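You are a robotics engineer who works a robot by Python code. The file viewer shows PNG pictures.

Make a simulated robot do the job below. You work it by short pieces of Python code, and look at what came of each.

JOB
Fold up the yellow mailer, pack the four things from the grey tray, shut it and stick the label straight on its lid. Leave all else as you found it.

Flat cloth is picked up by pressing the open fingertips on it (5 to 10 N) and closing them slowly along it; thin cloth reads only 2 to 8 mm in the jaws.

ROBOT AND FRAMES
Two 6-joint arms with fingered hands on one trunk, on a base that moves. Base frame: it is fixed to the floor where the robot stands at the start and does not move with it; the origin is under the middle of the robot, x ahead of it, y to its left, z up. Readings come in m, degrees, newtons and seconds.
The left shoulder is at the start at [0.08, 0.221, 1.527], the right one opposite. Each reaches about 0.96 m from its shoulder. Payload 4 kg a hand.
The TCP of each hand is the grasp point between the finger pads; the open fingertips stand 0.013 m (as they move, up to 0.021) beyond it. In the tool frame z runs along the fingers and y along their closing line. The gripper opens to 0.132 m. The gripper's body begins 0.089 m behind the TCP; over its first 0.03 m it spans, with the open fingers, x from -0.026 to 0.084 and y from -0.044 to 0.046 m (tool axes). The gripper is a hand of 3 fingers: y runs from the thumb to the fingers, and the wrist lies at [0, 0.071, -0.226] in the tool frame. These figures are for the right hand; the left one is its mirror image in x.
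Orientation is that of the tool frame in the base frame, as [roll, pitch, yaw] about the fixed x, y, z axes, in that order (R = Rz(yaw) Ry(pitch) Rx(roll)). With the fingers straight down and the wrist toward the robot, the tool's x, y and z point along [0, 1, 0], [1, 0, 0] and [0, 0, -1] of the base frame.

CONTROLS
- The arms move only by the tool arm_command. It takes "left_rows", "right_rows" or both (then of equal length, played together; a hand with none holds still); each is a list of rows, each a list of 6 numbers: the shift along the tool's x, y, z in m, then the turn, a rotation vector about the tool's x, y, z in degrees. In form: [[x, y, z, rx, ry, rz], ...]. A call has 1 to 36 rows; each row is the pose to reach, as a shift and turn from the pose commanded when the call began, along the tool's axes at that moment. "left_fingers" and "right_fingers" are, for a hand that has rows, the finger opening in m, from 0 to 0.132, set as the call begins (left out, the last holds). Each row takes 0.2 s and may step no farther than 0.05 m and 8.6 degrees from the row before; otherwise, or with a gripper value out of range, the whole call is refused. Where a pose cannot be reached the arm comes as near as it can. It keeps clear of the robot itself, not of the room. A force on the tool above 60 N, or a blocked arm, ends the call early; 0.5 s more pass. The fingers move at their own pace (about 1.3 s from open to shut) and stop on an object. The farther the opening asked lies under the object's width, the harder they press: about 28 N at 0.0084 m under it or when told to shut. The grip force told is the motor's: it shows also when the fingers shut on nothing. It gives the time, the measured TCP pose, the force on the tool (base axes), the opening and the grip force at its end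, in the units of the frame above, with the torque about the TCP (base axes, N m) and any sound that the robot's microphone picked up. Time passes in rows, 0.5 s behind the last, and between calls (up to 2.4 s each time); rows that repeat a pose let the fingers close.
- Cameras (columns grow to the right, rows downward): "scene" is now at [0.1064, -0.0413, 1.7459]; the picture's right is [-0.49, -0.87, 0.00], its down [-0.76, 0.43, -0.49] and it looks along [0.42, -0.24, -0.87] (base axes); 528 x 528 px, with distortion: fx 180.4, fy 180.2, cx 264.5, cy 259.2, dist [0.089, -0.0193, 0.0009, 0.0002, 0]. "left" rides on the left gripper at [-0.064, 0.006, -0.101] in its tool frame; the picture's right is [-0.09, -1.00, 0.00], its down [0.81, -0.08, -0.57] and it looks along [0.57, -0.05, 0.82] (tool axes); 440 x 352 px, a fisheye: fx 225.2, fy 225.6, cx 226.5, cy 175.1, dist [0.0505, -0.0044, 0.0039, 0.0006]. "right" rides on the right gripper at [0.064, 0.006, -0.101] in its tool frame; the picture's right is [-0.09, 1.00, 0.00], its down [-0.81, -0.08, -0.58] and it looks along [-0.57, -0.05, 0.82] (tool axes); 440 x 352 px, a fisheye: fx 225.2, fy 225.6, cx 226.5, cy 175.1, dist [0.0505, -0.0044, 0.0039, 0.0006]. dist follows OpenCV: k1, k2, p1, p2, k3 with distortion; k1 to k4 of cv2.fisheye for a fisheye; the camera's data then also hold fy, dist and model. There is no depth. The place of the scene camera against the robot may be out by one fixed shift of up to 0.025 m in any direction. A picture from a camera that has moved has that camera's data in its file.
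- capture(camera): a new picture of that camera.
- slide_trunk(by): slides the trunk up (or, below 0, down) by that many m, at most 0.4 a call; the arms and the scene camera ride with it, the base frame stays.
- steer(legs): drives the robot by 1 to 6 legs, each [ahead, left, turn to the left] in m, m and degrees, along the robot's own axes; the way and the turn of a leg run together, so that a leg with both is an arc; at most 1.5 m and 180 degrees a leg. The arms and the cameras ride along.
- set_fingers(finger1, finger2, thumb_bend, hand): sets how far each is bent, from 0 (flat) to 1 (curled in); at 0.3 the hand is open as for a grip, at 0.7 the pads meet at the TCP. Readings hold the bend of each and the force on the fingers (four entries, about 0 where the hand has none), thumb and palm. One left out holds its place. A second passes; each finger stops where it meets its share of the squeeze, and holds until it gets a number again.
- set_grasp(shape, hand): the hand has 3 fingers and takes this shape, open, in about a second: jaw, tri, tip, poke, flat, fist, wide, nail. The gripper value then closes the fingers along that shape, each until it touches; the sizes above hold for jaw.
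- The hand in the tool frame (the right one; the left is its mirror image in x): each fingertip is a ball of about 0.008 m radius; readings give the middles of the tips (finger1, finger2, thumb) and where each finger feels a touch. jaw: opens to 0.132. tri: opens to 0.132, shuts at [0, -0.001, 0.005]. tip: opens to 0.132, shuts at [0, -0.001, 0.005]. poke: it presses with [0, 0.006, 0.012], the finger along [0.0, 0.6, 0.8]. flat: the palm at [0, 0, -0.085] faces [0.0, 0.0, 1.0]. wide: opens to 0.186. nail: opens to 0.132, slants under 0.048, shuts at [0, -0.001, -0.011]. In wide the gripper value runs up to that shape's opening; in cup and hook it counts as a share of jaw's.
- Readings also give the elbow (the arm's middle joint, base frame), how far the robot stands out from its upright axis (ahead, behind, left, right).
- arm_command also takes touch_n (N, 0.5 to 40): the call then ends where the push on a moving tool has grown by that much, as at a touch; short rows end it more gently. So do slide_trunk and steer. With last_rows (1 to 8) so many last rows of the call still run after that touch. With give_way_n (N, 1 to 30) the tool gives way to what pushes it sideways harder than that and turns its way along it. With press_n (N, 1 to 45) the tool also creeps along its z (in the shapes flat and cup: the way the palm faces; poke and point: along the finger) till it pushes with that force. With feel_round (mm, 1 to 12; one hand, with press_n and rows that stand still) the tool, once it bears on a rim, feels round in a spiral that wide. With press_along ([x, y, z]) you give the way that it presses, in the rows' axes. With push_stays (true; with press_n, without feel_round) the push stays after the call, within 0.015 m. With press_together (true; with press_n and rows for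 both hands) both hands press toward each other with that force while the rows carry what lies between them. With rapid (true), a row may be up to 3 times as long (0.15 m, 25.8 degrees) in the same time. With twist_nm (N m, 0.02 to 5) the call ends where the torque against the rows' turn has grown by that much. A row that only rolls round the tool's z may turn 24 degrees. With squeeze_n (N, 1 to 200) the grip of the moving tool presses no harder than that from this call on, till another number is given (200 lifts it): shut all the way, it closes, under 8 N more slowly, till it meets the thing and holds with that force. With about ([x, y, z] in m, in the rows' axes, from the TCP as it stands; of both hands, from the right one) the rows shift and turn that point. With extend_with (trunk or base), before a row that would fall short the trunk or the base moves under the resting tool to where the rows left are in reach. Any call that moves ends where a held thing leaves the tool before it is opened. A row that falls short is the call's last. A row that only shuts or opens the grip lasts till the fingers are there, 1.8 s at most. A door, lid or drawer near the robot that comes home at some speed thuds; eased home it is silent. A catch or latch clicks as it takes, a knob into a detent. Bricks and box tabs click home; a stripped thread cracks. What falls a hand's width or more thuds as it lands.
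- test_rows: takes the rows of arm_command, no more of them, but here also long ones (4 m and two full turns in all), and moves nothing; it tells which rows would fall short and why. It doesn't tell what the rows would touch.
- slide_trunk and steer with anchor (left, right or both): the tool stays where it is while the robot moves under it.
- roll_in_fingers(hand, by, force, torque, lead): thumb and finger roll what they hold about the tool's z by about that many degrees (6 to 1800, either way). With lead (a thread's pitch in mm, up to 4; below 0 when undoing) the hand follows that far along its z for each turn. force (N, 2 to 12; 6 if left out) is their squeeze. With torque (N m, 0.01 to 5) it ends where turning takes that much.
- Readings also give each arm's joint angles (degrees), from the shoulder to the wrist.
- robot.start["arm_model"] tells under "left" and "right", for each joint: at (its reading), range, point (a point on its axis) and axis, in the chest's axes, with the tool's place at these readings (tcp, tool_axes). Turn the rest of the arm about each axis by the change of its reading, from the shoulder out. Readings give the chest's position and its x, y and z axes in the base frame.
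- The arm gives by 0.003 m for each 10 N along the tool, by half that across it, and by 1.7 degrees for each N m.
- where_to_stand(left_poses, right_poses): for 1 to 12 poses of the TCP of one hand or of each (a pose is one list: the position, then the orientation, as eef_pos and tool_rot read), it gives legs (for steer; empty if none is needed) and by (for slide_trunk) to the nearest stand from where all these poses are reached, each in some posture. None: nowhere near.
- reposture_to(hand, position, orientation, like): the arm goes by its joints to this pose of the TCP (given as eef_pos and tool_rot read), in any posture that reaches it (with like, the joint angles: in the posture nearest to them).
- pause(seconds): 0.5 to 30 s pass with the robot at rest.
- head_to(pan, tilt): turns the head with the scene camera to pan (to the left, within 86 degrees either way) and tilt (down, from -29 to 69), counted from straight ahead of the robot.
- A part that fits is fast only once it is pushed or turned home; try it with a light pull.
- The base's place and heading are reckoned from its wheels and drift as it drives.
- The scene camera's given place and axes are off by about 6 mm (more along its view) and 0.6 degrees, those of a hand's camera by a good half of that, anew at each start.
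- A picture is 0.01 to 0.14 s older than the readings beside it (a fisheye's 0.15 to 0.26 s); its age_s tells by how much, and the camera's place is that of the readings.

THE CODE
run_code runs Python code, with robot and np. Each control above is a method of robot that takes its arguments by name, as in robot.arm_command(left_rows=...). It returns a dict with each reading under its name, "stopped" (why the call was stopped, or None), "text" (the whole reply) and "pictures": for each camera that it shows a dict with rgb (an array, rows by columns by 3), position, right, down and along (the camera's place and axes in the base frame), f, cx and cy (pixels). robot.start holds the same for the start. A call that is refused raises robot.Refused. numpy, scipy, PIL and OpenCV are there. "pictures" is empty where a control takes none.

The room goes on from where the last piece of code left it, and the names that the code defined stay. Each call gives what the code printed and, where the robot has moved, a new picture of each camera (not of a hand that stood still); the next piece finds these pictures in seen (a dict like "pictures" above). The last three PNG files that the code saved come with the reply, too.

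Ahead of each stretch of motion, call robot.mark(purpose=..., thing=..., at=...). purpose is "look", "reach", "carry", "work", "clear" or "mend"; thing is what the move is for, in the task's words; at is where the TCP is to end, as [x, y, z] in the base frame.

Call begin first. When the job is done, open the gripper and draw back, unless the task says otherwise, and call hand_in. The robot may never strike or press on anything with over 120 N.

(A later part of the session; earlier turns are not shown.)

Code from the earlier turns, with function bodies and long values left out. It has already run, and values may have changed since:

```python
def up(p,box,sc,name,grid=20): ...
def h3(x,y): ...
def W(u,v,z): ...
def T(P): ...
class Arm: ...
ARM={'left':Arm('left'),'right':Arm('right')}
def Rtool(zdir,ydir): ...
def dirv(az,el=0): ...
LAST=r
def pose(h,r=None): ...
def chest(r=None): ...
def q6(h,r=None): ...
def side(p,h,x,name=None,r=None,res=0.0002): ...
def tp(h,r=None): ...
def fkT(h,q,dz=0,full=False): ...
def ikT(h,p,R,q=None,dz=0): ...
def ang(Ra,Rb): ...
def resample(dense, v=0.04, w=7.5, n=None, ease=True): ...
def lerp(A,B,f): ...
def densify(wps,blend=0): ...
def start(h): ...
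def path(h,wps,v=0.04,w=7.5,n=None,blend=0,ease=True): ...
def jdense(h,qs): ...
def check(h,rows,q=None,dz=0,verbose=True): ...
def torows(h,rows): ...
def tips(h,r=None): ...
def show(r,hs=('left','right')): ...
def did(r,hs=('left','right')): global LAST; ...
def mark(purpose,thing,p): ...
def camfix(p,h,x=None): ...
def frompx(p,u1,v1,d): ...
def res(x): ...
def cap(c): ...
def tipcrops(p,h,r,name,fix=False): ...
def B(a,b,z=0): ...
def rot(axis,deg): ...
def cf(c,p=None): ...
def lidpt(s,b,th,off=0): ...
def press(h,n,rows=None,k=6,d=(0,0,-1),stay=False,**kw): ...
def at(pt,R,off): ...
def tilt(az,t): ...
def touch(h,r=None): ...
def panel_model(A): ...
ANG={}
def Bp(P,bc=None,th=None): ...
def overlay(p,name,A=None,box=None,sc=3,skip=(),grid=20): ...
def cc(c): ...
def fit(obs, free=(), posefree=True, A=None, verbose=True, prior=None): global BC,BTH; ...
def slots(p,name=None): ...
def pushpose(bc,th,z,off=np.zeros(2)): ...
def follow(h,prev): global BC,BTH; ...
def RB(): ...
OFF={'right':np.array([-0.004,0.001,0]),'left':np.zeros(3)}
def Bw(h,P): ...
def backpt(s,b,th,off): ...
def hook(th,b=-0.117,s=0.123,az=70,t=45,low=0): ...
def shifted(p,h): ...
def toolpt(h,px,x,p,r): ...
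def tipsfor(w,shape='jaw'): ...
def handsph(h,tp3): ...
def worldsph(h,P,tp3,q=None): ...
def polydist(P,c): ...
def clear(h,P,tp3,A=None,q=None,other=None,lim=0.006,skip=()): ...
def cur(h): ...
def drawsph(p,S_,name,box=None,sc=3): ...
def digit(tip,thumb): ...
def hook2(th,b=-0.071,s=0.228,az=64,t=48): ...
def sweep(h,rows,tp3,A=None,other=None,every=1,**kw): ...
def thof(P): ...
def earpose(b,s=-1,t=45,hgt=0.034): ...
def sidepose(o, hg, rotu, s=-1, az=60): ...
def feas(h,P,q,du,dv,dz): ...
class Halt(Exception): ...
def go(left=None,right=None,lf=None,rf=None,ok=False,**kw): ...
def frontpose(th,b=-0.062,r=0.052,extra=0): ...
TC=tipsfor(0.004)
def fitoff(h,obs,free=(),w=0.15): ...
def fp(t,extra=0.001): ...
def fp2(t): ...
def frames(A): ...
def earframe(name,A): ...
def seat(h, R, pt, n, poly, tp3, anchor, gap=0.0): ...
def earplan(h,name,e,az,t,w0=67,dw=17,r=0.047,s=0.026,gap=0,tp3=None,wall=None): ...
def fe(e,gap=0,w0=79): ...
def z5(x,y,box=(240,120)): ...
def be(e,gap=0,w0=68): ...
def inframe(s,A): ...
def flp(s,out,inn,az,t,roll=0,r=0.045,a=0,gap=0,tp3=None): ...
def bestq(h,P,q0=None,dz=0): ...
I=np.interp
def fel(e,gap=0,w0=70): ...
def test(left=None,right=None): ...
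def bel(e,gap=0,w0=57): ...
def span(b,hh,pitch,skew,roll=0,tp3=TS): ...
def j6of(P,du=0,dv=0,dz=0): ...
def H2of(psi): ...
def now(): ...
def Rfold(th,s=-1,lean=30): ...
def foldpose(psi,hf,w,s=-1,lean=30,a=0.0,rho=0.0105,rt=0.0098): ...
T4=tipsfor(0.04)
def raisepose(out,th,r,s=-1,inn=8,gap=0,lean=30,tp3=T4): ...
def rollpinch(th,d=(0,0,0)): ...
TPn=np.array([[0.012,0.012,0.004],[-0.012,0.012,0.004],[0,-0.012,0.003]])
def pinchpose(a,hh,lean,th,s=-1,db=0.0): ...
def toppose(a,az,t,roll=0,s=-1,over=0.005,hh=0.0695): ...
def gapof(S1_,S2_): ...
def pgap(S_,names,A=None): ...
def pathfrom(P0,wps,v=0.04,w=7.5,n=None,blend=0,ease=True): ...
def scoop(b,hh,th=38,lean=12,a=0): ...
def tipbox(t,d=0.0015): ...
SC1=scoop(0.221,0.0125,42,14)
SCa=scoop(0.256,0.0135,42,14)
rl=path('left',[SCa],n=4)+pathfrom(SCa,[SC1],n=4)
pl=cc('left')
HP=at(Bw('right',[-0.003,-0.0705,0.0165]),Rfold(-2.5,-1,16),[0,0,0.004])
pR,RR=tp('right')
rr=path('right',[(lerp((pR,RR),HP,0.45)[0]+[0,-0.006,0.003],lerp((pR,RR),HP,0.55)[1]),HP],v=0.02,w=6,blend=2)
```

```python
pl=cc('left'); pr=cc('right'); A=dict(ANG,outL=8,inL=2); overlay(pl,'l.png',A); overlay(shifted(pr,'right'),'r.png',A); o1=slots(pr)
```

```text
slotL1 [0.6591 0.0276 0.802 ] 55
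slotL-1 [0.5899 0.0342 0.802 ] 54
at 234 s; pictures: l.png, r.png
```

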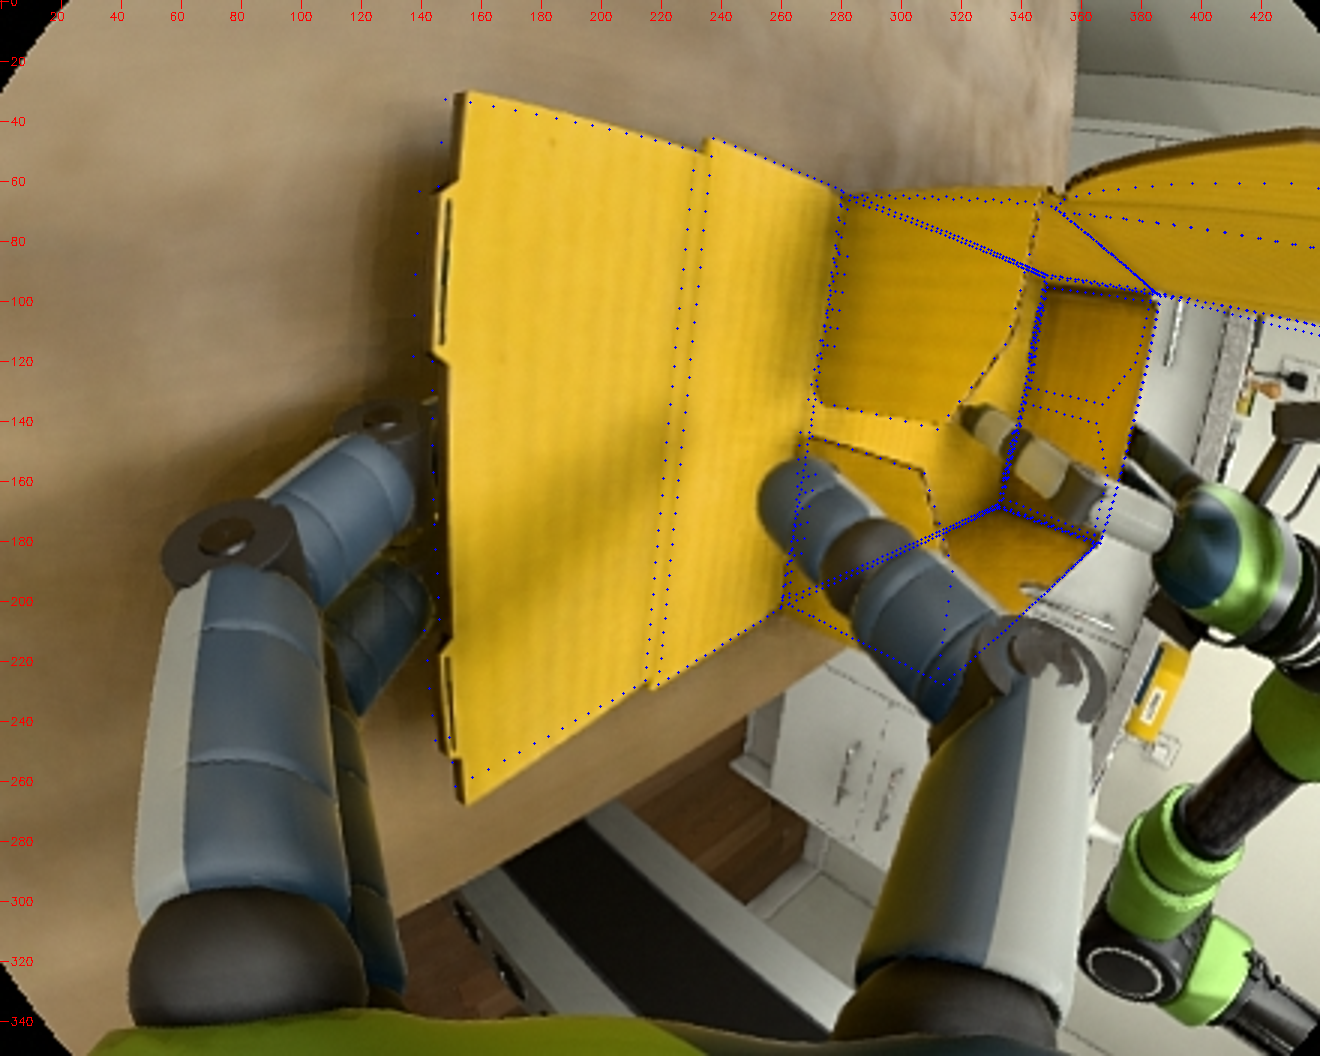

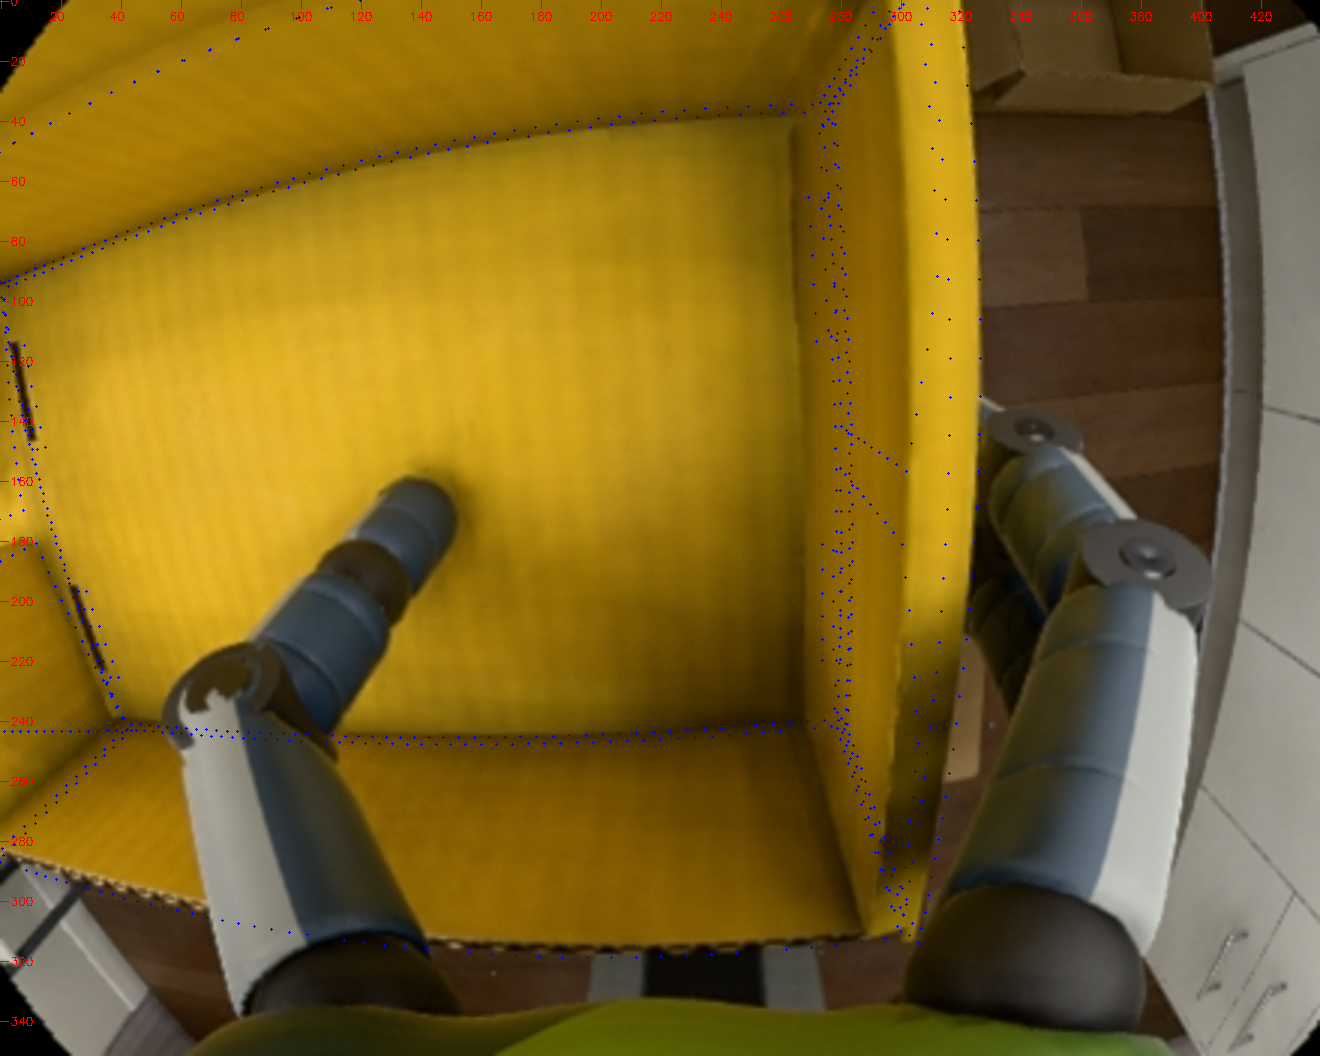

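```python
ANG.update(outL=8,inL=3,back=84)
ol=[(pl,'inL',1,h3(468,92)),(pl,'inL',10,h3(466,804)),(pl,'outL',1,h3(711,138)),(pl,'outL',2,h3(655,691)),(pl,'outL',0,h3(843,193)),(pl,'outL',3,h3(781,607)),(pl,'back',3,h3(1052,187)),(pl,'base',1,h3(1046,281)),(pl,'front',2,h3(1100,543))]
fit(ol,('outL','inL','back','front'))
fitoff('right',o1+[(pr,'front',2,h3(905,930))][:0],w=0.3)
def fingpose(out,th,lean,r,inn=4,gap=0):
    A=dict(ANG,outL=out,inL=inn); o,er,ea,n,P=inframe(1,A)
    nm,c,rad=handsph('left',T4); keep=np.array([x.startswith('f') for x in nm]); R=Rfold(th,1,lean); base=o+er*r+OFF['left']-R@T4[:2].mean(0)
    cw=c[keep]@R.T+base; poly=P+OFF['left']-n*0.00125
    for d in np.arange(0.05,-0.01,-0.0005):
        D=polydist(poly,cw-d*n)-rad[keep]-0.00125
        if D.min()<=gap: break
    return (base-d*n,R),A,np.array(nm)[keep][D.argmin()]
FR=[fingpose(o,I(o,[10,90],[42,52]),I(o,[10,90],[14,28]),I(o,[10,40],[0.042,0.046])) for o in (15,25,35,45,55,65,75,85,91)]
q=None
for l in FR:
    q=bestq('left',l[0],q); print(l[1]['outL'],l[0][0].round(4),l[2],q.round(),round(ARM['left'].margin(q)),clear('left',l[0],T4,l[1],q,other=cur('right'),lim=0.008))
ANG0=dict(ANG)
RS=[raisepose(o,60,I(o,[50,90],[0.05,0.038]),s=1,inn=2) for o in (50,56,65,75,83,90)]
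for l in RS:
    q=bestq('left',l[0],q); print(l[1]['outL'],l[0][0].round(4),l[2],q.round(),round(ARM['left'].margin(q)),clear('left',l[0],T4,l[1],q,other=cur('right'),lim=0.012))
```

```text
BC [ 0.6182 -0.073 ] th -4.85 {'back': 83.0, 'lid': 0, 'wingR': 0, 'flap': 0, 'front': 91.3, 'fearR': 90, 'bearR': 90, 'outR': 90, 'inR': 180, 'fearL': 80, 'bearL': 80, 'outL': 8.2, 'inL': 6.6} res [-0.3 -0.1  0.6 -0.4  0.5  0.4  0.1 -1.2 -0.8 -0.1 -1.3  1.5  0.1  0.   0.1 -0.5 -0.8 -0.2]
right OFF [-0.0022  0.0024  0.0001] {'back': 83.0, 'lid': 0, 'wingR': 0, 'flap': 0, 'front': 91.3, 'fearR': 90, 'bearR': 90, 'outR': 90, 'inR': 180, 'fearL': 80, 'bearL': 80, 'outL': 8.2, 'inL': 6.6} res [-0.2 -0.4  0.4  0.1]
15 [0.634  0.128  0.8462] f2t [  24.   17.   65.   81. -105.   69.] 10 {'f1m-inL': 4, 'f1t-inL': 4, 'f2m-inL': 1, 'f2t-inL': 1}
25 [0.6335 0.124  0.8664] f2t [  24.   15.   70.   84. -104.   72.] 11 {'f1m-inL': 5, 'f1t-inL': 3, 'f2m-inL': 3, 'f2t-inL': 1}
35 [0.6326 0.1159 0.8864] f2t [  24.   13.   75.   86. -103.   75.] 12 {'f1m-inL': 4, 'f1t-inL': 2, 'f2m-inL': 3, 'f2t-inL': 1}
45 [0.6315 0.1046 0.9035] f1t [  23.   11.   80.   88. -101.   77.] 14 {'f1m-inL': 4, 'f1t-inL': 1, 'f2m-inL': 5, 'f2t-inL': 2}
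55 [0.6302 0.091  0.9172] f1t [ 22.   9.  84.  90. -98.  79.] 17 {'f1m-inL': 5, 'f1t-inL': 1, 'f2m-inL': 7, 'f2t-inL': 4}
65 [0.6288 0.0753 0.9284] f1t [ 20.   7.  87.  92. -95.  79.] 20 {'f1m-inL': 5, 'f1t-inL': 1, 'f2t-inL': 6}
75 [0.6272 0.058  0.9368] f1t [ 18.   5.  90.  93. -92.  80.] 23 {'f1m-inL': 6, 'f1t-inL': 1, 'f2t-inL': 8}
85 [0.6255 0.0396 0.9421] f1t [ 16.   3.  92.  94. -88.  79.] 27 {'f1m-inL': 6, 'f1t-inL': 1}
91 [0.6244 0.0281 0.9438] f1t [ 14.   2.  93.  95. -86.  78.] 29 {'f1m-inL': 6, 'f1t-inL': 1}
50 [0.634  0.1364 0.8642] thm [  29.   13.   61.  100. -102.   61.] 13 {'thm-inL': 1, 'tht-inL': 4}
56 [0.633  0.1247 0.8719] thm [  28.   11.   64.  101. -100.   63.] 15 {'thm-inL': 1, 'tht-inL': 2}
65 [0.6315 0.1071 0.8802] thm [ 26.   9.  69. 102. -98.  65.] 17 {'thm-inL': 1, 'tht-inL': 1}
75 [0.6298 0.0878 0.8855] tht [ 23.   7.  72. 102. -95.  66.] 20 {'thm-inL': 2, 'tht-inL': 1}
83 [0.6285 0.0723 0.8872] tht [ 21.   6.  74. 102. -93.  66.] 22 {'thm-inL': 3, 'tht-inL': 1}
90 [0.6274 0.0589 0.8868] tht [ 20.   5.  75. 103. -92.  65.] 23 {'thm-inL': 3, 'tht-inL': 1}
at 234 s; pictures: none, as the robot has not moved
```

```python
G0=raisepose(46,58,0.05,s=1,inn=2,gap=0.004)[0]; print(G0[0])
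ret=[fingpose(o,52,28,0.044,inn=2,gap=0.002)[0] for o in (75,58)]
loop=[(ret[-1][0]+[0.003,0.04,-0.004],Rfold(54,1,29)),(G0[0]+[0.002,0.022,0.036],Rfold(56,1,30)),(G0[0]+[0.001,0.014,0.008],G0[1]),G0]
rl=pathfrom(FR[-1][0],ret+loop,v=0.016,w=6,blend=2); print(len(rl))
for P in rl[4:]:
    print(P[0].round(3),[clear('left',P,T4,dict(ANG,outL=o,inL=2),q=bestq('left',P),lim=0.007) for o in (46,56)])
```

```text
[0.6349 0.1471 0.8549]
14
[0.63  0.09  0.918] [{'f1m-inL': -9, 'f1t-inL': 2, 'f2m-inL': -9, 'f2t-inL': 0}, {'f1m-inL': 3, 'f1t-inL': -1, 'f2m-inL': 7, 'f2t-inL': 3}]
[0.631 0.105 0.916] [{'f1m-inL': -5, 'f1t-inL': -8, 'f2m-inL': -3, 'f2t-inL': -6}, {}]
[0.632 0.12  0.915] [{'f1t-inL': 4}, {}]
[0.633 0.135 0.911] [{}, {}]
[0.635 0.148 0.903] [{}, {}]
[0.636 0.161 0.896] [{}, {}]
[0.637 0.167 0.884] [{}, {}]
[0.636 0.163 0.87 ] [{}, {}]
[0.635 0.154 0.859] [{}, {}]
[0.635 0.147 0.855] [{'thm-inL': 5}, {}]
at 234 s; pictures: none, as the robot has not moved
```

```python
mark('work','left side wall of the mailer',FR[-1][0][0])
rl=path('left',[l[0] for l in FR],v=0.014,w=5,blend=1); print(len(rl)); go(left=rl); show(LAST,('right',))
mark('reach','left side wall of the mailer',G0[0])
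rl=path('left',ret+loop,v=0.018,w=6,blend=2); go(left=rl)
```

```text
13
t 237.7 stopped: None
  > left joints allow a turn about the tool's z of: [60.0, -80.0]
  left p [0.6248 0.0283 0.9432] z [ 0.41 -0.73 -0.55] y [ 0.05  0.62 -0.78] F [-0.9  0.5  0.4] w 0.0392 ff [0.0, 0.8, 0.0, 0.0, 0.1, 0.0] q [ 14.   2.  93.  94. -86.  78.]
     tips [[0.6399, 0.0448, 0.9216], [0.617, 0.0378, 0.9163], [0.6248, 0.0076, 0.9636]]
t 237.7 stopped: None
  > left joints allow a turn about the tool's z of: [60.0, -80.0]
  right p [ 0.6043 -0.1437  0.8183] z [ 0.28 -0.03 -0.96] y [-0.07 -1.    0.01] F [-4.2 -3.8 20.7] w 0.0849 ff [0.0, 1.2, 0.0, 0.1, 20.2, 0.0] q [-14.   4.  95.  35. -75.  98.]
     tips [[0.6136, -0.1943, 0.8171], [0.5906, -0.1925, 0.8099], [0.6092, -0.0924, 0.8138]]
t 240.7 stopped: None
  > left joints allow a turn about the tool's z of: [30.0, -100.0]
  left p [0.6361 0.149  0.854 ] z [ 0.43 -0.78 -0.46] y [ 0.05  0.53 -0.85] F [0.2 0.1 0.6] w 0.0389 ff [0.0, 0.0, 0.1, 0.1, 0.3, 0.0] q [  30.   14.   58.   98. -103.   59.]
     tips [[0.6512, 0.1632, 0.8308], [0.6287, 0.1557, 0.8241], [0.6362, 0.1307, 0.8766]]
at 241 s; pictures: scene, left
```

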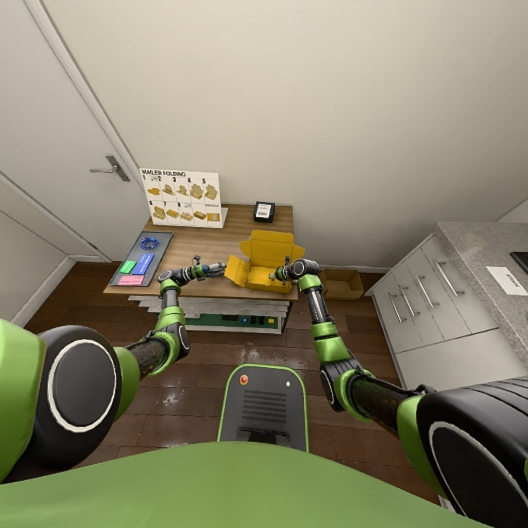

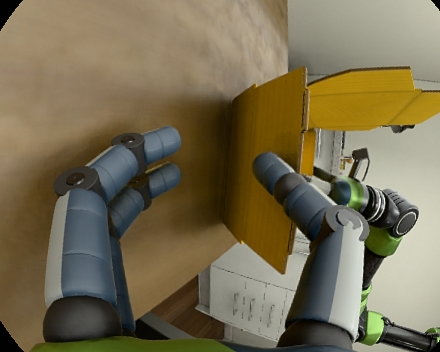

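```python
pl=cc('left'); pr=cc('right'); ANG.update(outL=52,inL=2); overlay(pl,'l.png'); overlay(shifted(pr,'right'),'r.png'); o1=slots(pr)
```

```text
slotL1 [0.6594 0.027  0.802 ] 54
slotL-1 [0.5899 0.0336 0.802 ] 54
at 241 s; pictures: l.png, r.png
```

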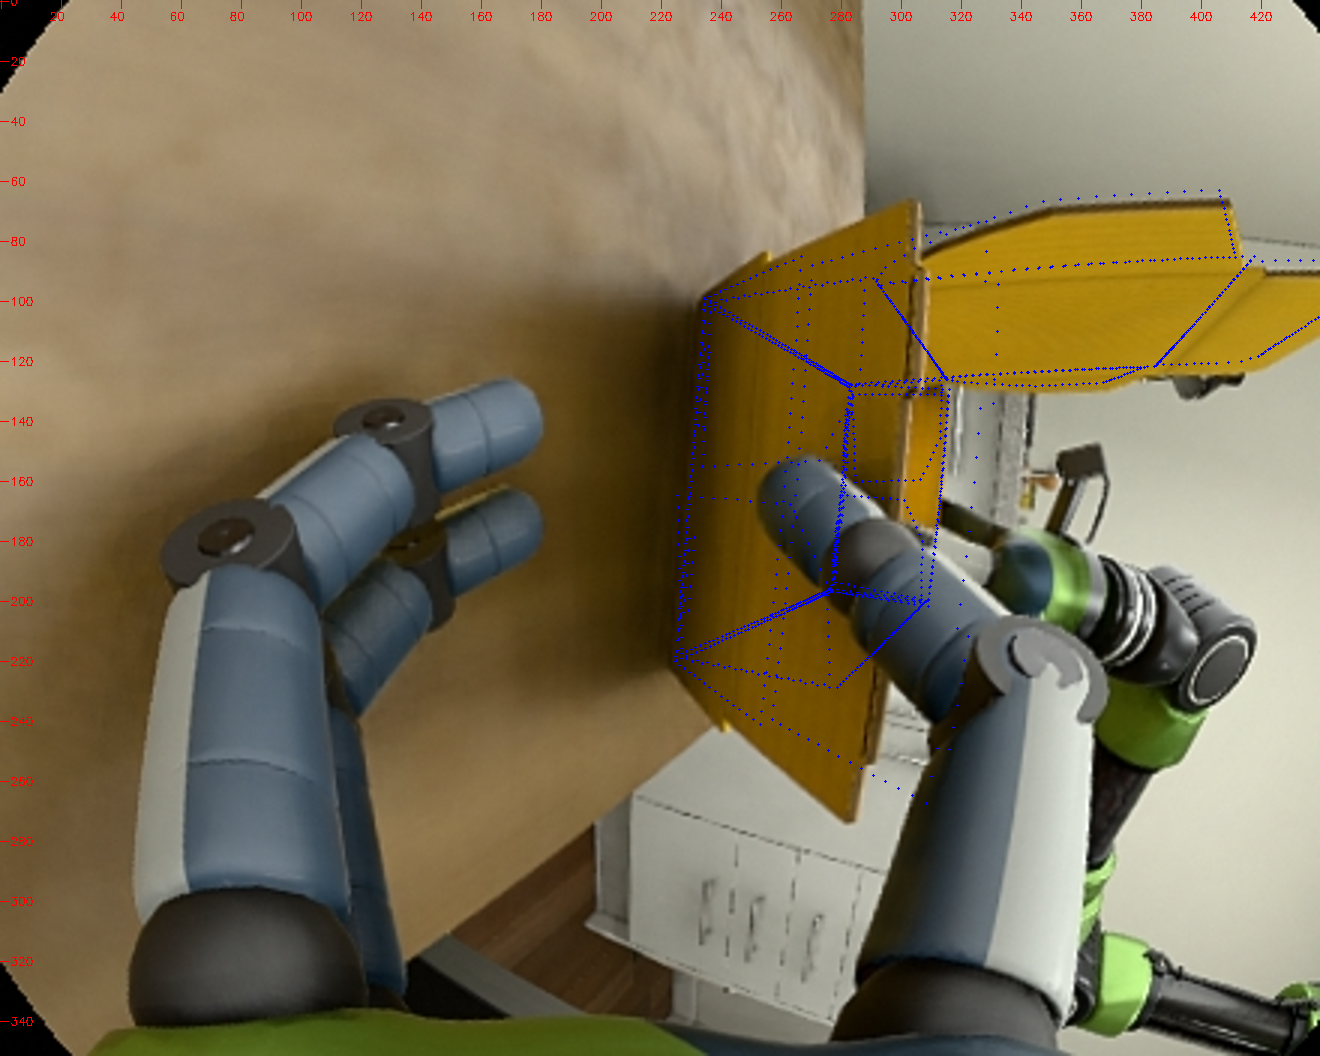

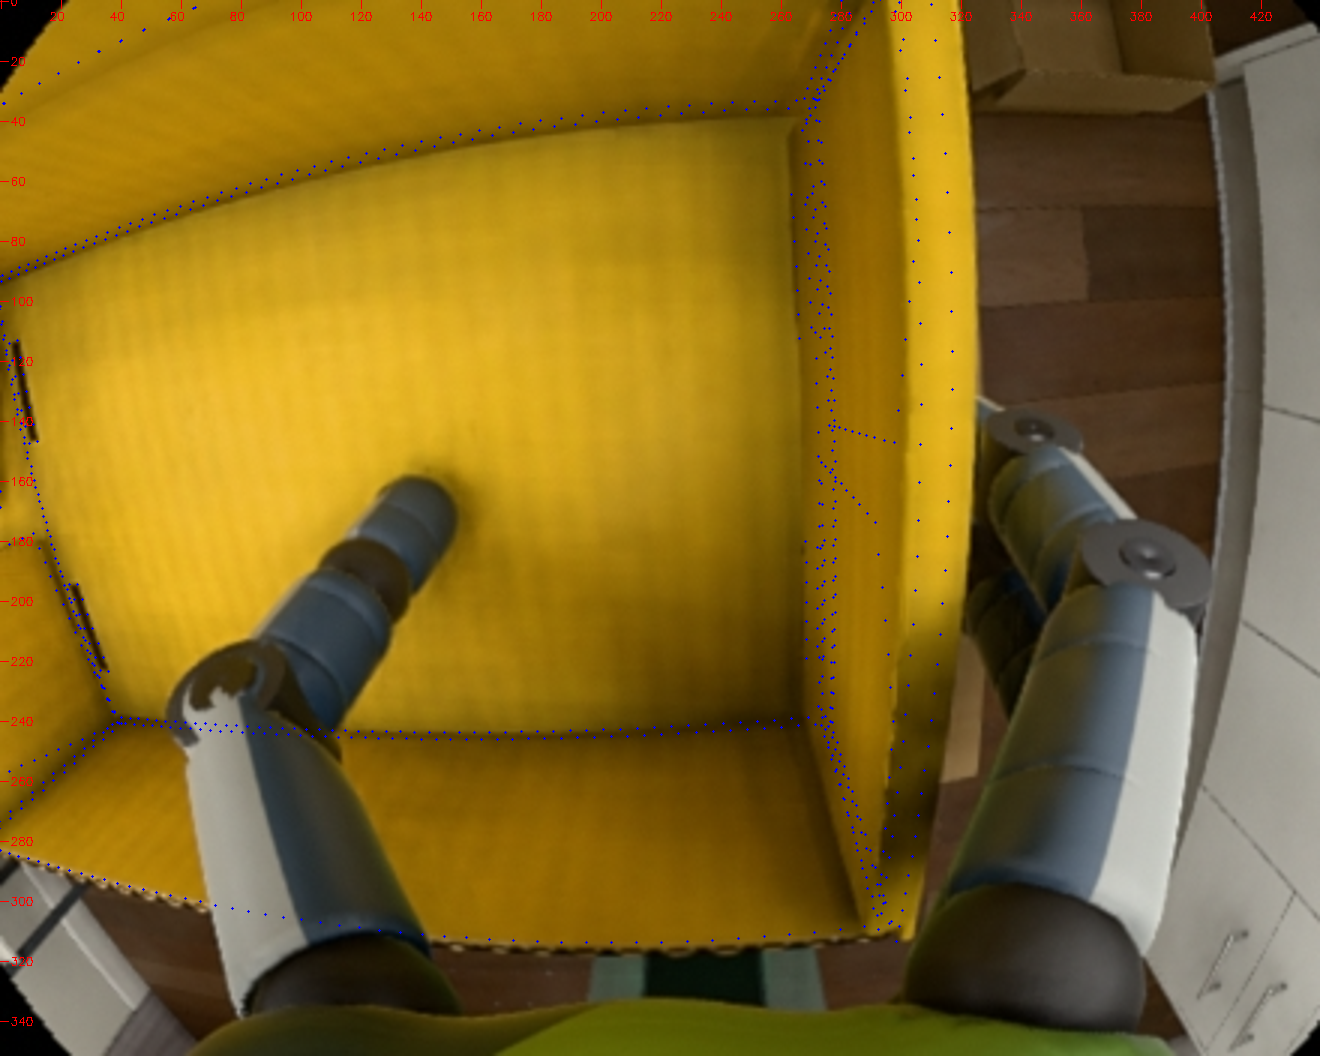

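```python
ol=[(pl,'inL',1,h3(916,201)),(pl,'inL',10,h3(852,822)),(pl,'outL',1,h3(768,253)),(pl,'outL',2,h3(724,729)),(pl,'outL',0,h3(702,297)),(pl,'outL',3,h3(674,664)),(pl,'wingL',6,h3(1229,203))]
ANG.update(outL=43); fitoff('left',ol,('outL','inL','back'),w=0.4)
RS=[raisepose(o,th,r,s=1,inn=i) for o,i,th,r in ((48,2,59,0.05),(56,2,60,0.049),(65,3,60,0.046),(75,4,61,0.043),(83,5,62,0.04),(89,8,62,0.038),(90,22,61,0.036))]
FP=[foldpose(psi,hf,0.04,s=1,rho=rho) for psi,hf,rho in ((40,.05,.012),(55,.05,.0115),(70,.05,.011),(85,.049,.0105),(100,.047,.0102))]
print([(round(f[1],3),round(f[2])) for f in FP]); FP=[f[0] for f in FP]
rl=path('left',[l[0] for l in RS]+FP,v=0.010,w=4.5,blend=1); print(len(rl)); test(left=rl)
Q=check('left',rl)[2]
for P,q in list(zip(rl,Q))[::3]: print(clear('left',P,T4,q=q,other=cur('right'),skip=('inL','outL','fearL','bearL'),lim=0.015))
```

```text
left OFF [-0.0008  0.0007  0.0002] {'back': 84.1, 'lid': 0, 'wingR': 0, 'flap': 0, 'front': 91.3, 'fearR': 90, 'bearR': 90, 'outR': 90, 'inR': 180, 'fearL': 80, 'bearL': 80, 'outL': 42.3, 'inL': 5.0} res [-0.1 -1.2  0.6  0.5 -0.5 -0.7  0.5  0.7  0.8  1.1  0.3  0.2 -2.   0.4]
[(np.float64(0.029), 58), (np.float64(0.029), 50), (np.float64(0.029), 42), (np.float64(0.031), 34), (np.float64(0.033), 25)]
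21
every row is in reach
left fingertips at the last pose, as now bent (base frame): [[0.617, -0.171, 0.855], [0.596, -0.168, 0.844], [0.585, -0.216, 0.875]]
left rows 21 err 0.0000 margin 12 jump 5 q end [  6.  -1.  97.  69. -78.  72.]
{}
{}
{}
{}
{}
{}
{}
at 241 s; pictures: scene
```

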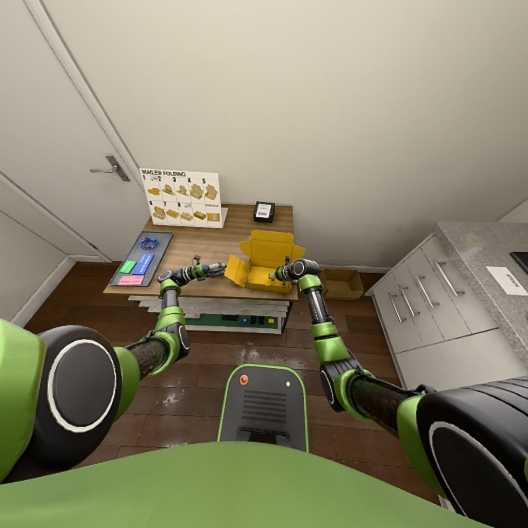

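```python
mark('work','left side wall of the mailer',FP[-1][0]); go(left=rl); show(LAST,('right',)); print(touch('left'))
```

```text
t 245.4 stopped: None
  > left joints allow a turn about the tool's z of: [260.0, -70.0]
  left p [0.6238 0.0223 0.8663] z [ 0.47 -0.41 -0.78] y [ 0.07  0.9  -0.43] F [-0.2  3.2  3.7] w 0.04 ff [0.0, 3.5, 0.1, 0.0, 2.0, 0.0] q [  6.  -1.  97.  69. -78.  72.]
     tips [[0.6395, 0.0467, 0.8552], [0.6177, 0.0448, 0.844], [0.6234, -0.0053, 0.8756]]
t 245.4 stopped: None
  > left joints allow a turn about the tool's z of: [260.0, -70.0]
  right p [ 0.6043 -0.1438  0.8183] z [ 0.28 -0.03 -0.96] y [-0.07 -1.    0.01] F [-3.6 -5.2 20.7] w 0.0851 ff [0.1, 2.4, 0.0, 0.1, 18.2, 0.0] q [-14.   4.  95.  35. -75.  98.]
     tips [[0.6136, -0.1944, 0.8172], [0.5908, -0.1938, 0.8101], [0.6089, -0.0916, 0.8146]]
[None, ([0.6177, 0.0383, 0.8437], [0.0133, 0.0237, 0.0082]), ([0.6243, -0.0137, 0.8661], [0.0049, -0.0323, 0.0152])]
at 245 s; pictures: scene, left
```

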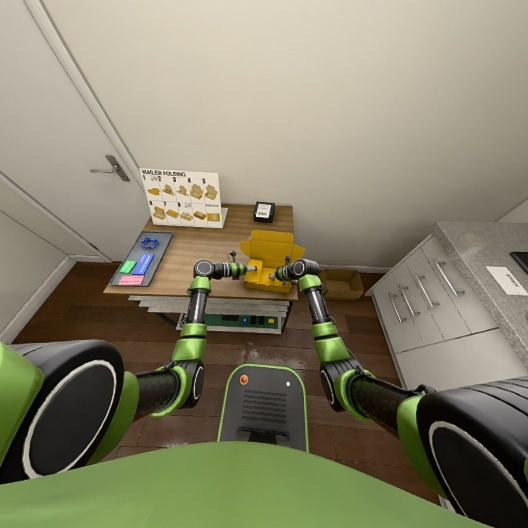

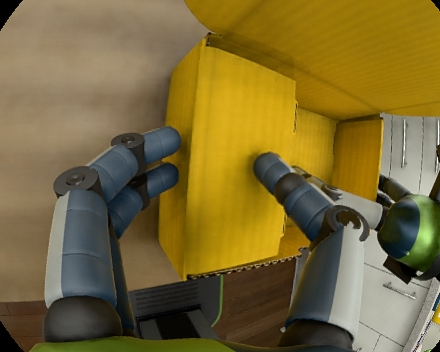

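```python
pl=cc('left'); pr=cc('right'); ANG.update(outL=90,inL=95,fearL=90,bearL=90); overlay(shifted(pl,'left'),'l.png'); overlay(shifted(pr,'right'),'r.png'); o1=slots(pr)
```

```text
slotL1 [0.6584 0.0273 0.802 ] 54
slotL-1 [0.5889 0.0339 0.802 ] 54
at 245 s; pictures: l.png, r.png
```

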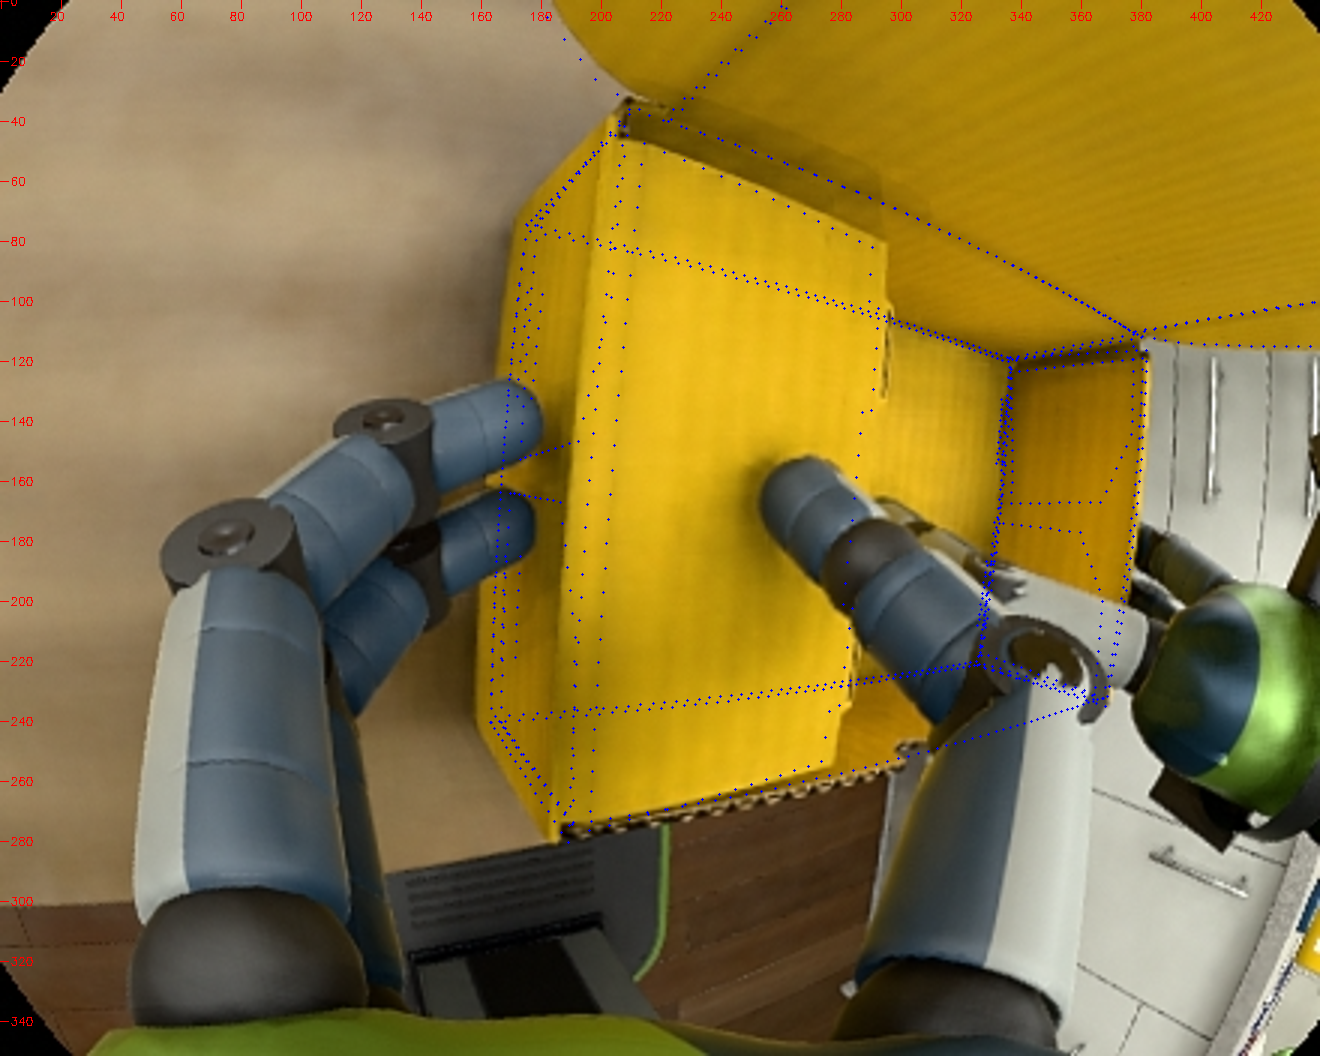

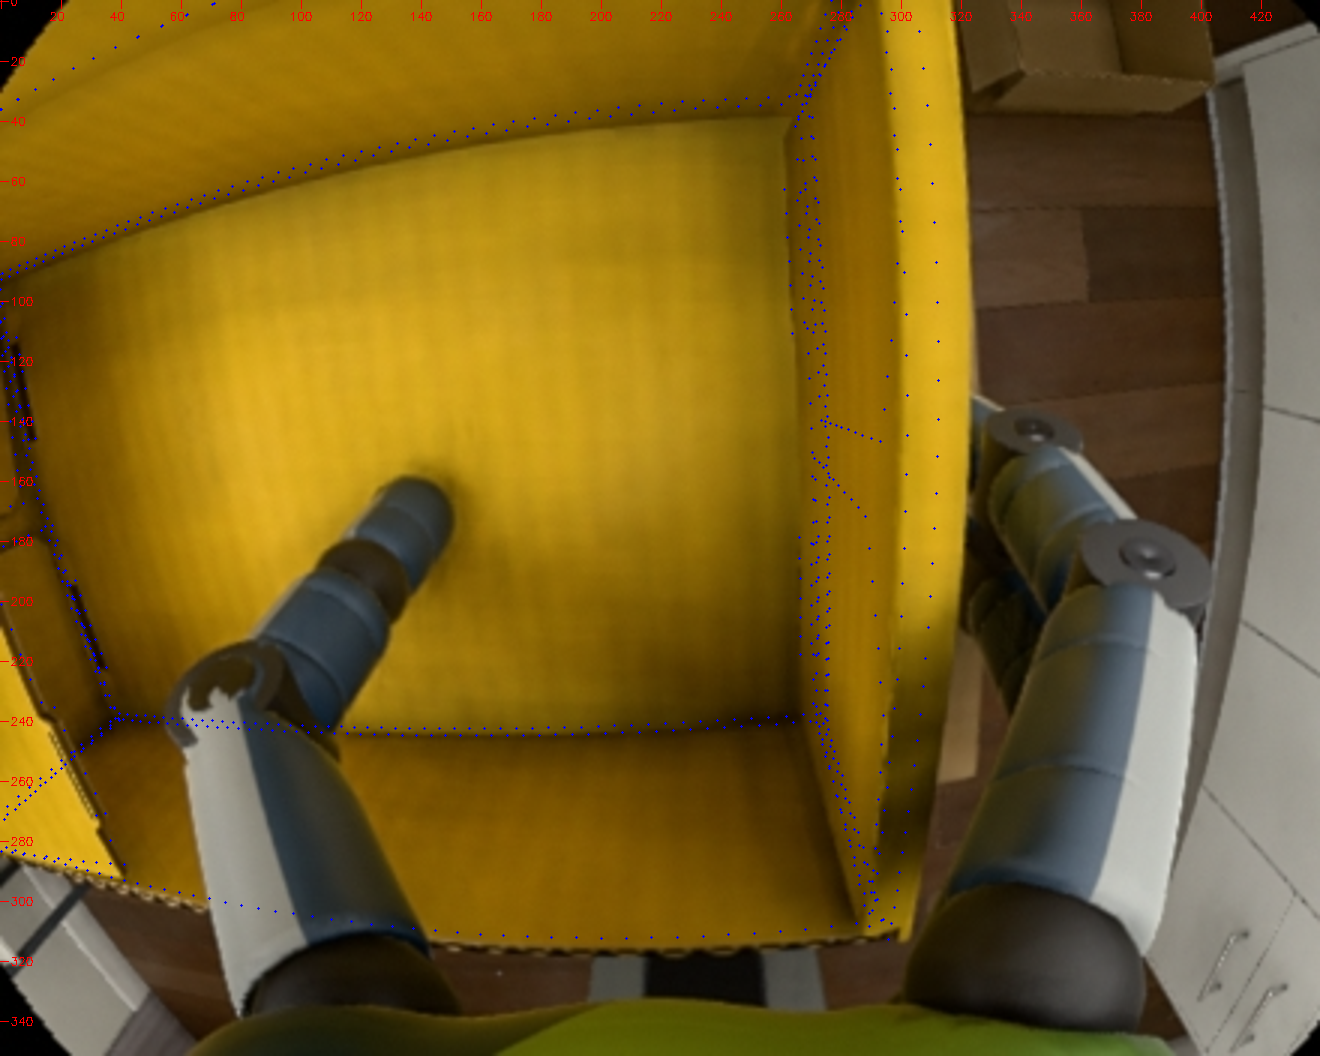

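```python
OFF['left']=OFF['left']+[0,0.0015,0]
FP=[foldpose(psi,hf,0.04,s=1,rho=rho,lean=ln,a=0.002) for psi,hf,rho,ln in ((110,.046,.010,33),(120,.043,.0098,38),(130,.039,.0095,43),(138,.035,.0095,47))]
print([(round(f[1],3),round(f[2])) for f in FP]); FP=[f[0] for f in FP]
for P in FP: print(clear('left',P,T4,q=bestq('left',P),other=cur('right'),skip=('inL','outL','fearL','bearL'),lim=0.012))
PP=pinchpose(0.002,0.027,48,5,s=1); print(PP[0],clear('left',PP,TPn,q=bestq('left',PP),other=cur('right'),skip=('inL','outL','fearL','bearL'),lim=0.012))
rl=path('left',FP,v=0.008,w=4.5,blend=1); print(len(rl)); test(left=rl+[PP])
```

```text
[(np.float64(0.036), 18), (np.float64(0.039), 13), (np.float64(0.045), 6), (np.float64(0.052), -1)]
{}
{}
{}
{'OTHER thm-thm': 29}
[0.6253 0.0334 0.8318] {'f1t-base': 10, 'thp-front': 9, 'f1t-table': 12}
8
every row is in reach
left fingertips at the last pose, as now bent (base frame): [[0.622, -0.158, 0.835], [0.607, -0.152, 0.817], [0.59, -0.207, 0.832]]
at 245 s; pictures: scene
```

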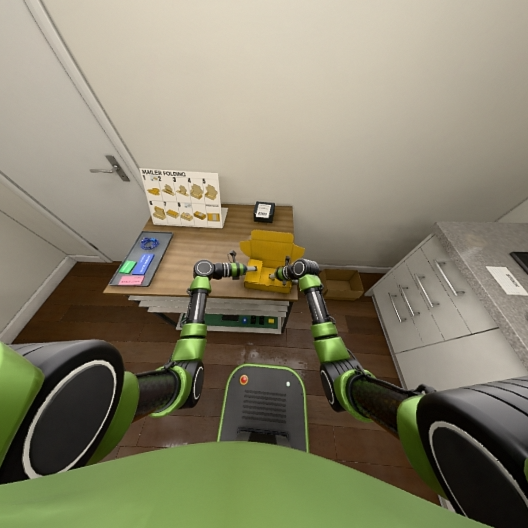

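```python
mark('work','left inner wall of the mailer',PP[0])
go(left=rl); print(touch('left'))
go(left=path('left',[PP],n=5,ease=False)+[PP]*4,lf=0.0,squeeze_n=10,ok=True); show(LAST,('right',)); print(touch('left'))
```

```text
t 247.7 stopped: None
  > left joints allow a turn about the tool's z of: [360.0, -230.0]
  left p [0.622  0.0166 0.8422] z [ 0.73 -0.05 -0.68] y [0.09 1.   0.02] F [0.8 0.4 2.6] w 0.04 ff [0.6, 1.5, 0.0, 0.0, 2.4, 0.0] q [ -7. -10. 103.  46. -55.  62.]
     tips [[0.6366, 0.0446, 0.8478], [0.6205, 0.0449, 0.8299], [0.6222, -0.0123, 0.8389]]
[([0.6354, 0.0375, 0.848], [-0.0118, 0.0221, 0.0048]), ([0.6203, 0.0384, 0.8307], [0.0112, 0.0214, 0.0054]), ([0.6234, -0.0074, 0.8337], [0.0036, -0.0239, 0.008])]
t 249.6 stopped: None
  > left joints allow a turn about the tool's z of: [270.0, -60.0]
  left p [0.6265 0.0324 0.8321] z [ 0.73 -0.12 -0.67] y [ 0.09  0.99 -0.09] F [-3.1 -6.3  5.6] w 0.0219 ff [0.9, 1.2, 0.1, 0.0, 9.8, 0.0] q [ -2.  -9. 100.  57. -57.  54.]
     tips [[0.6387, 0.0456, 0.8379], [0.623, 0.0467, 0.8189], [0.6274, 0.0143, 0.8314]]
t 249.6 stopped: None
  > left joints allow a turn about the tool's z of: [270.0, -60.0]
  right p [ 0.6045 -0.1432  0.8183] z [ 0.29 -0.03 -0.96] y [-0.07 -1.    0.01] F [-0.8  0.  23.1] w 0.0848 ff [0.1, 3.6, 0.0, 0.0, 18.2, 0.0] q [-14.   4.  95.  34. -74.  98.]
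     tips [[0.6136, -0.1938, 0.8175], [0.591, -0.1924, 0.8107], [0.6091, -0.0911, 0.8143]]
[([0.6372, 0.039, 0.8372], [-0.011, 0.007, 0.0036]), ([0.6223, 0.0404, 0.8195], [0.0121, 0.0087, 0.0044]), ([0.6278, 0.0202, 0.8296], [0.0011, -0.0118, 0.0041])]
at 250 s; pictures: scene, left
```

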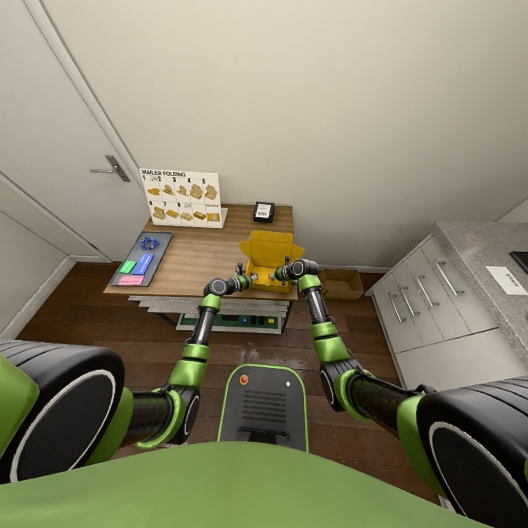

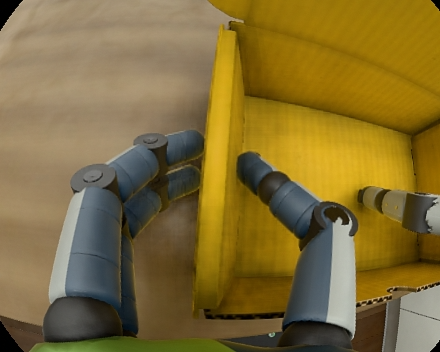

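```python
pl=cc('left'); pr=cc('right'); ANG.update(inL=180); overlay(shifted(pl,'left'),'l.png'); up(pr,(0,80,120,300),5,'r.png')
SLp=worldsph('left',tp('left'),TPn,q6('left')); 
PT=toppose(0.036,47,42,-8,s=1,over=0.006); pR,RR=tp('right'); q=bestq('right',PT); print(PT[0],q.round(),clear('right',PT,TC,q=q,other=SLp,lim=0.012))
PT1=(PT[0]+RB()@[-0.001,-0.002,0.003],PT[1])
wr=[(pR+[-0.002,0.003,0.075],RR),(B(-0.005,-0.03,0.118),lerp((pR,RR),PT,0.45)[1]),(PT[0]+RB()@[-0.012,-0.04,0.026],PT[1]),PT1]
rr=path('right',wr,v=0.02,w=6,blend=4); print(len(rr)); Q=check('right',rr)[2]
for i,(P,q) in enumerate(zip(rr,Q)):
    o=clear('right',P,tipsfor(0.085 if i<5 else max(0.004,0.085-0.018*(i-4))),q=q,other=SLp,lim=0.006); print(i,P[0].round(3),o)
test(right=rr)
```

```text
[0.6631 0.0364 0.8936] [-28.   7.  88.  58. -25. 116.] {'f1m-outL': 12, 'f1t-outL': 10, 'f2m-outL': 7, 'f2t-outL': 9, 'f1m-inL': 10, 'f1t-inL': 9, 'f2m-inL': 7, 'f2t-inL': 11, 'OTHER f2m-thp': 19}
17
right rows 17 err 0.0000 margin 32 jump 7 q end [-27.   7.  89.  58. -26. 117.]
0 [ 0.605 -0.143  0.821] {'tht-base': 5}
1 [ 0.604 -0.142  0.84 ] {}
2 [ 0.604 -0.142  0.86 ] {}
3 [ 0.603 -0.141  0.879] {}
4 [ 0.603 -0.136  0.896] {}
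5 [ 0.605 -0.127  0.903] {}
6 [ 0.607 -0.118  0.909] {}
7 [ 0.609 -0.108  0.916] {}
8 [ 0.614 -0.095  0.92 ] {}
9 [ 0.62  -0.077  0.92 ] {}
10 [ 0.627 -0.059  0.92 ] {}
11 [ 0.633 -0.041  0.92 ] {}
12 [ 0.64  -0.023  0.92 ] {}
13 [ 0.647 -0.005  0.919] {}
14 [0.653 0.011 0.911] {'OTHER f2m-thp': 29}
15 [0.659 0.027 0.901] {'OTHER f2m-thp': 22}
16 [0.662 0.034 0.897] {'OTHER f2m-thp': 20}
every row is in reach
right fingertips at the last pose, as now bent (base frame): [[0.611, -0.219, 0.851], [0.6, -0.198, 0.849], [0.67, -0.166, 0.916]]
at 250 s; pictures: scene, l.png, r.png
```

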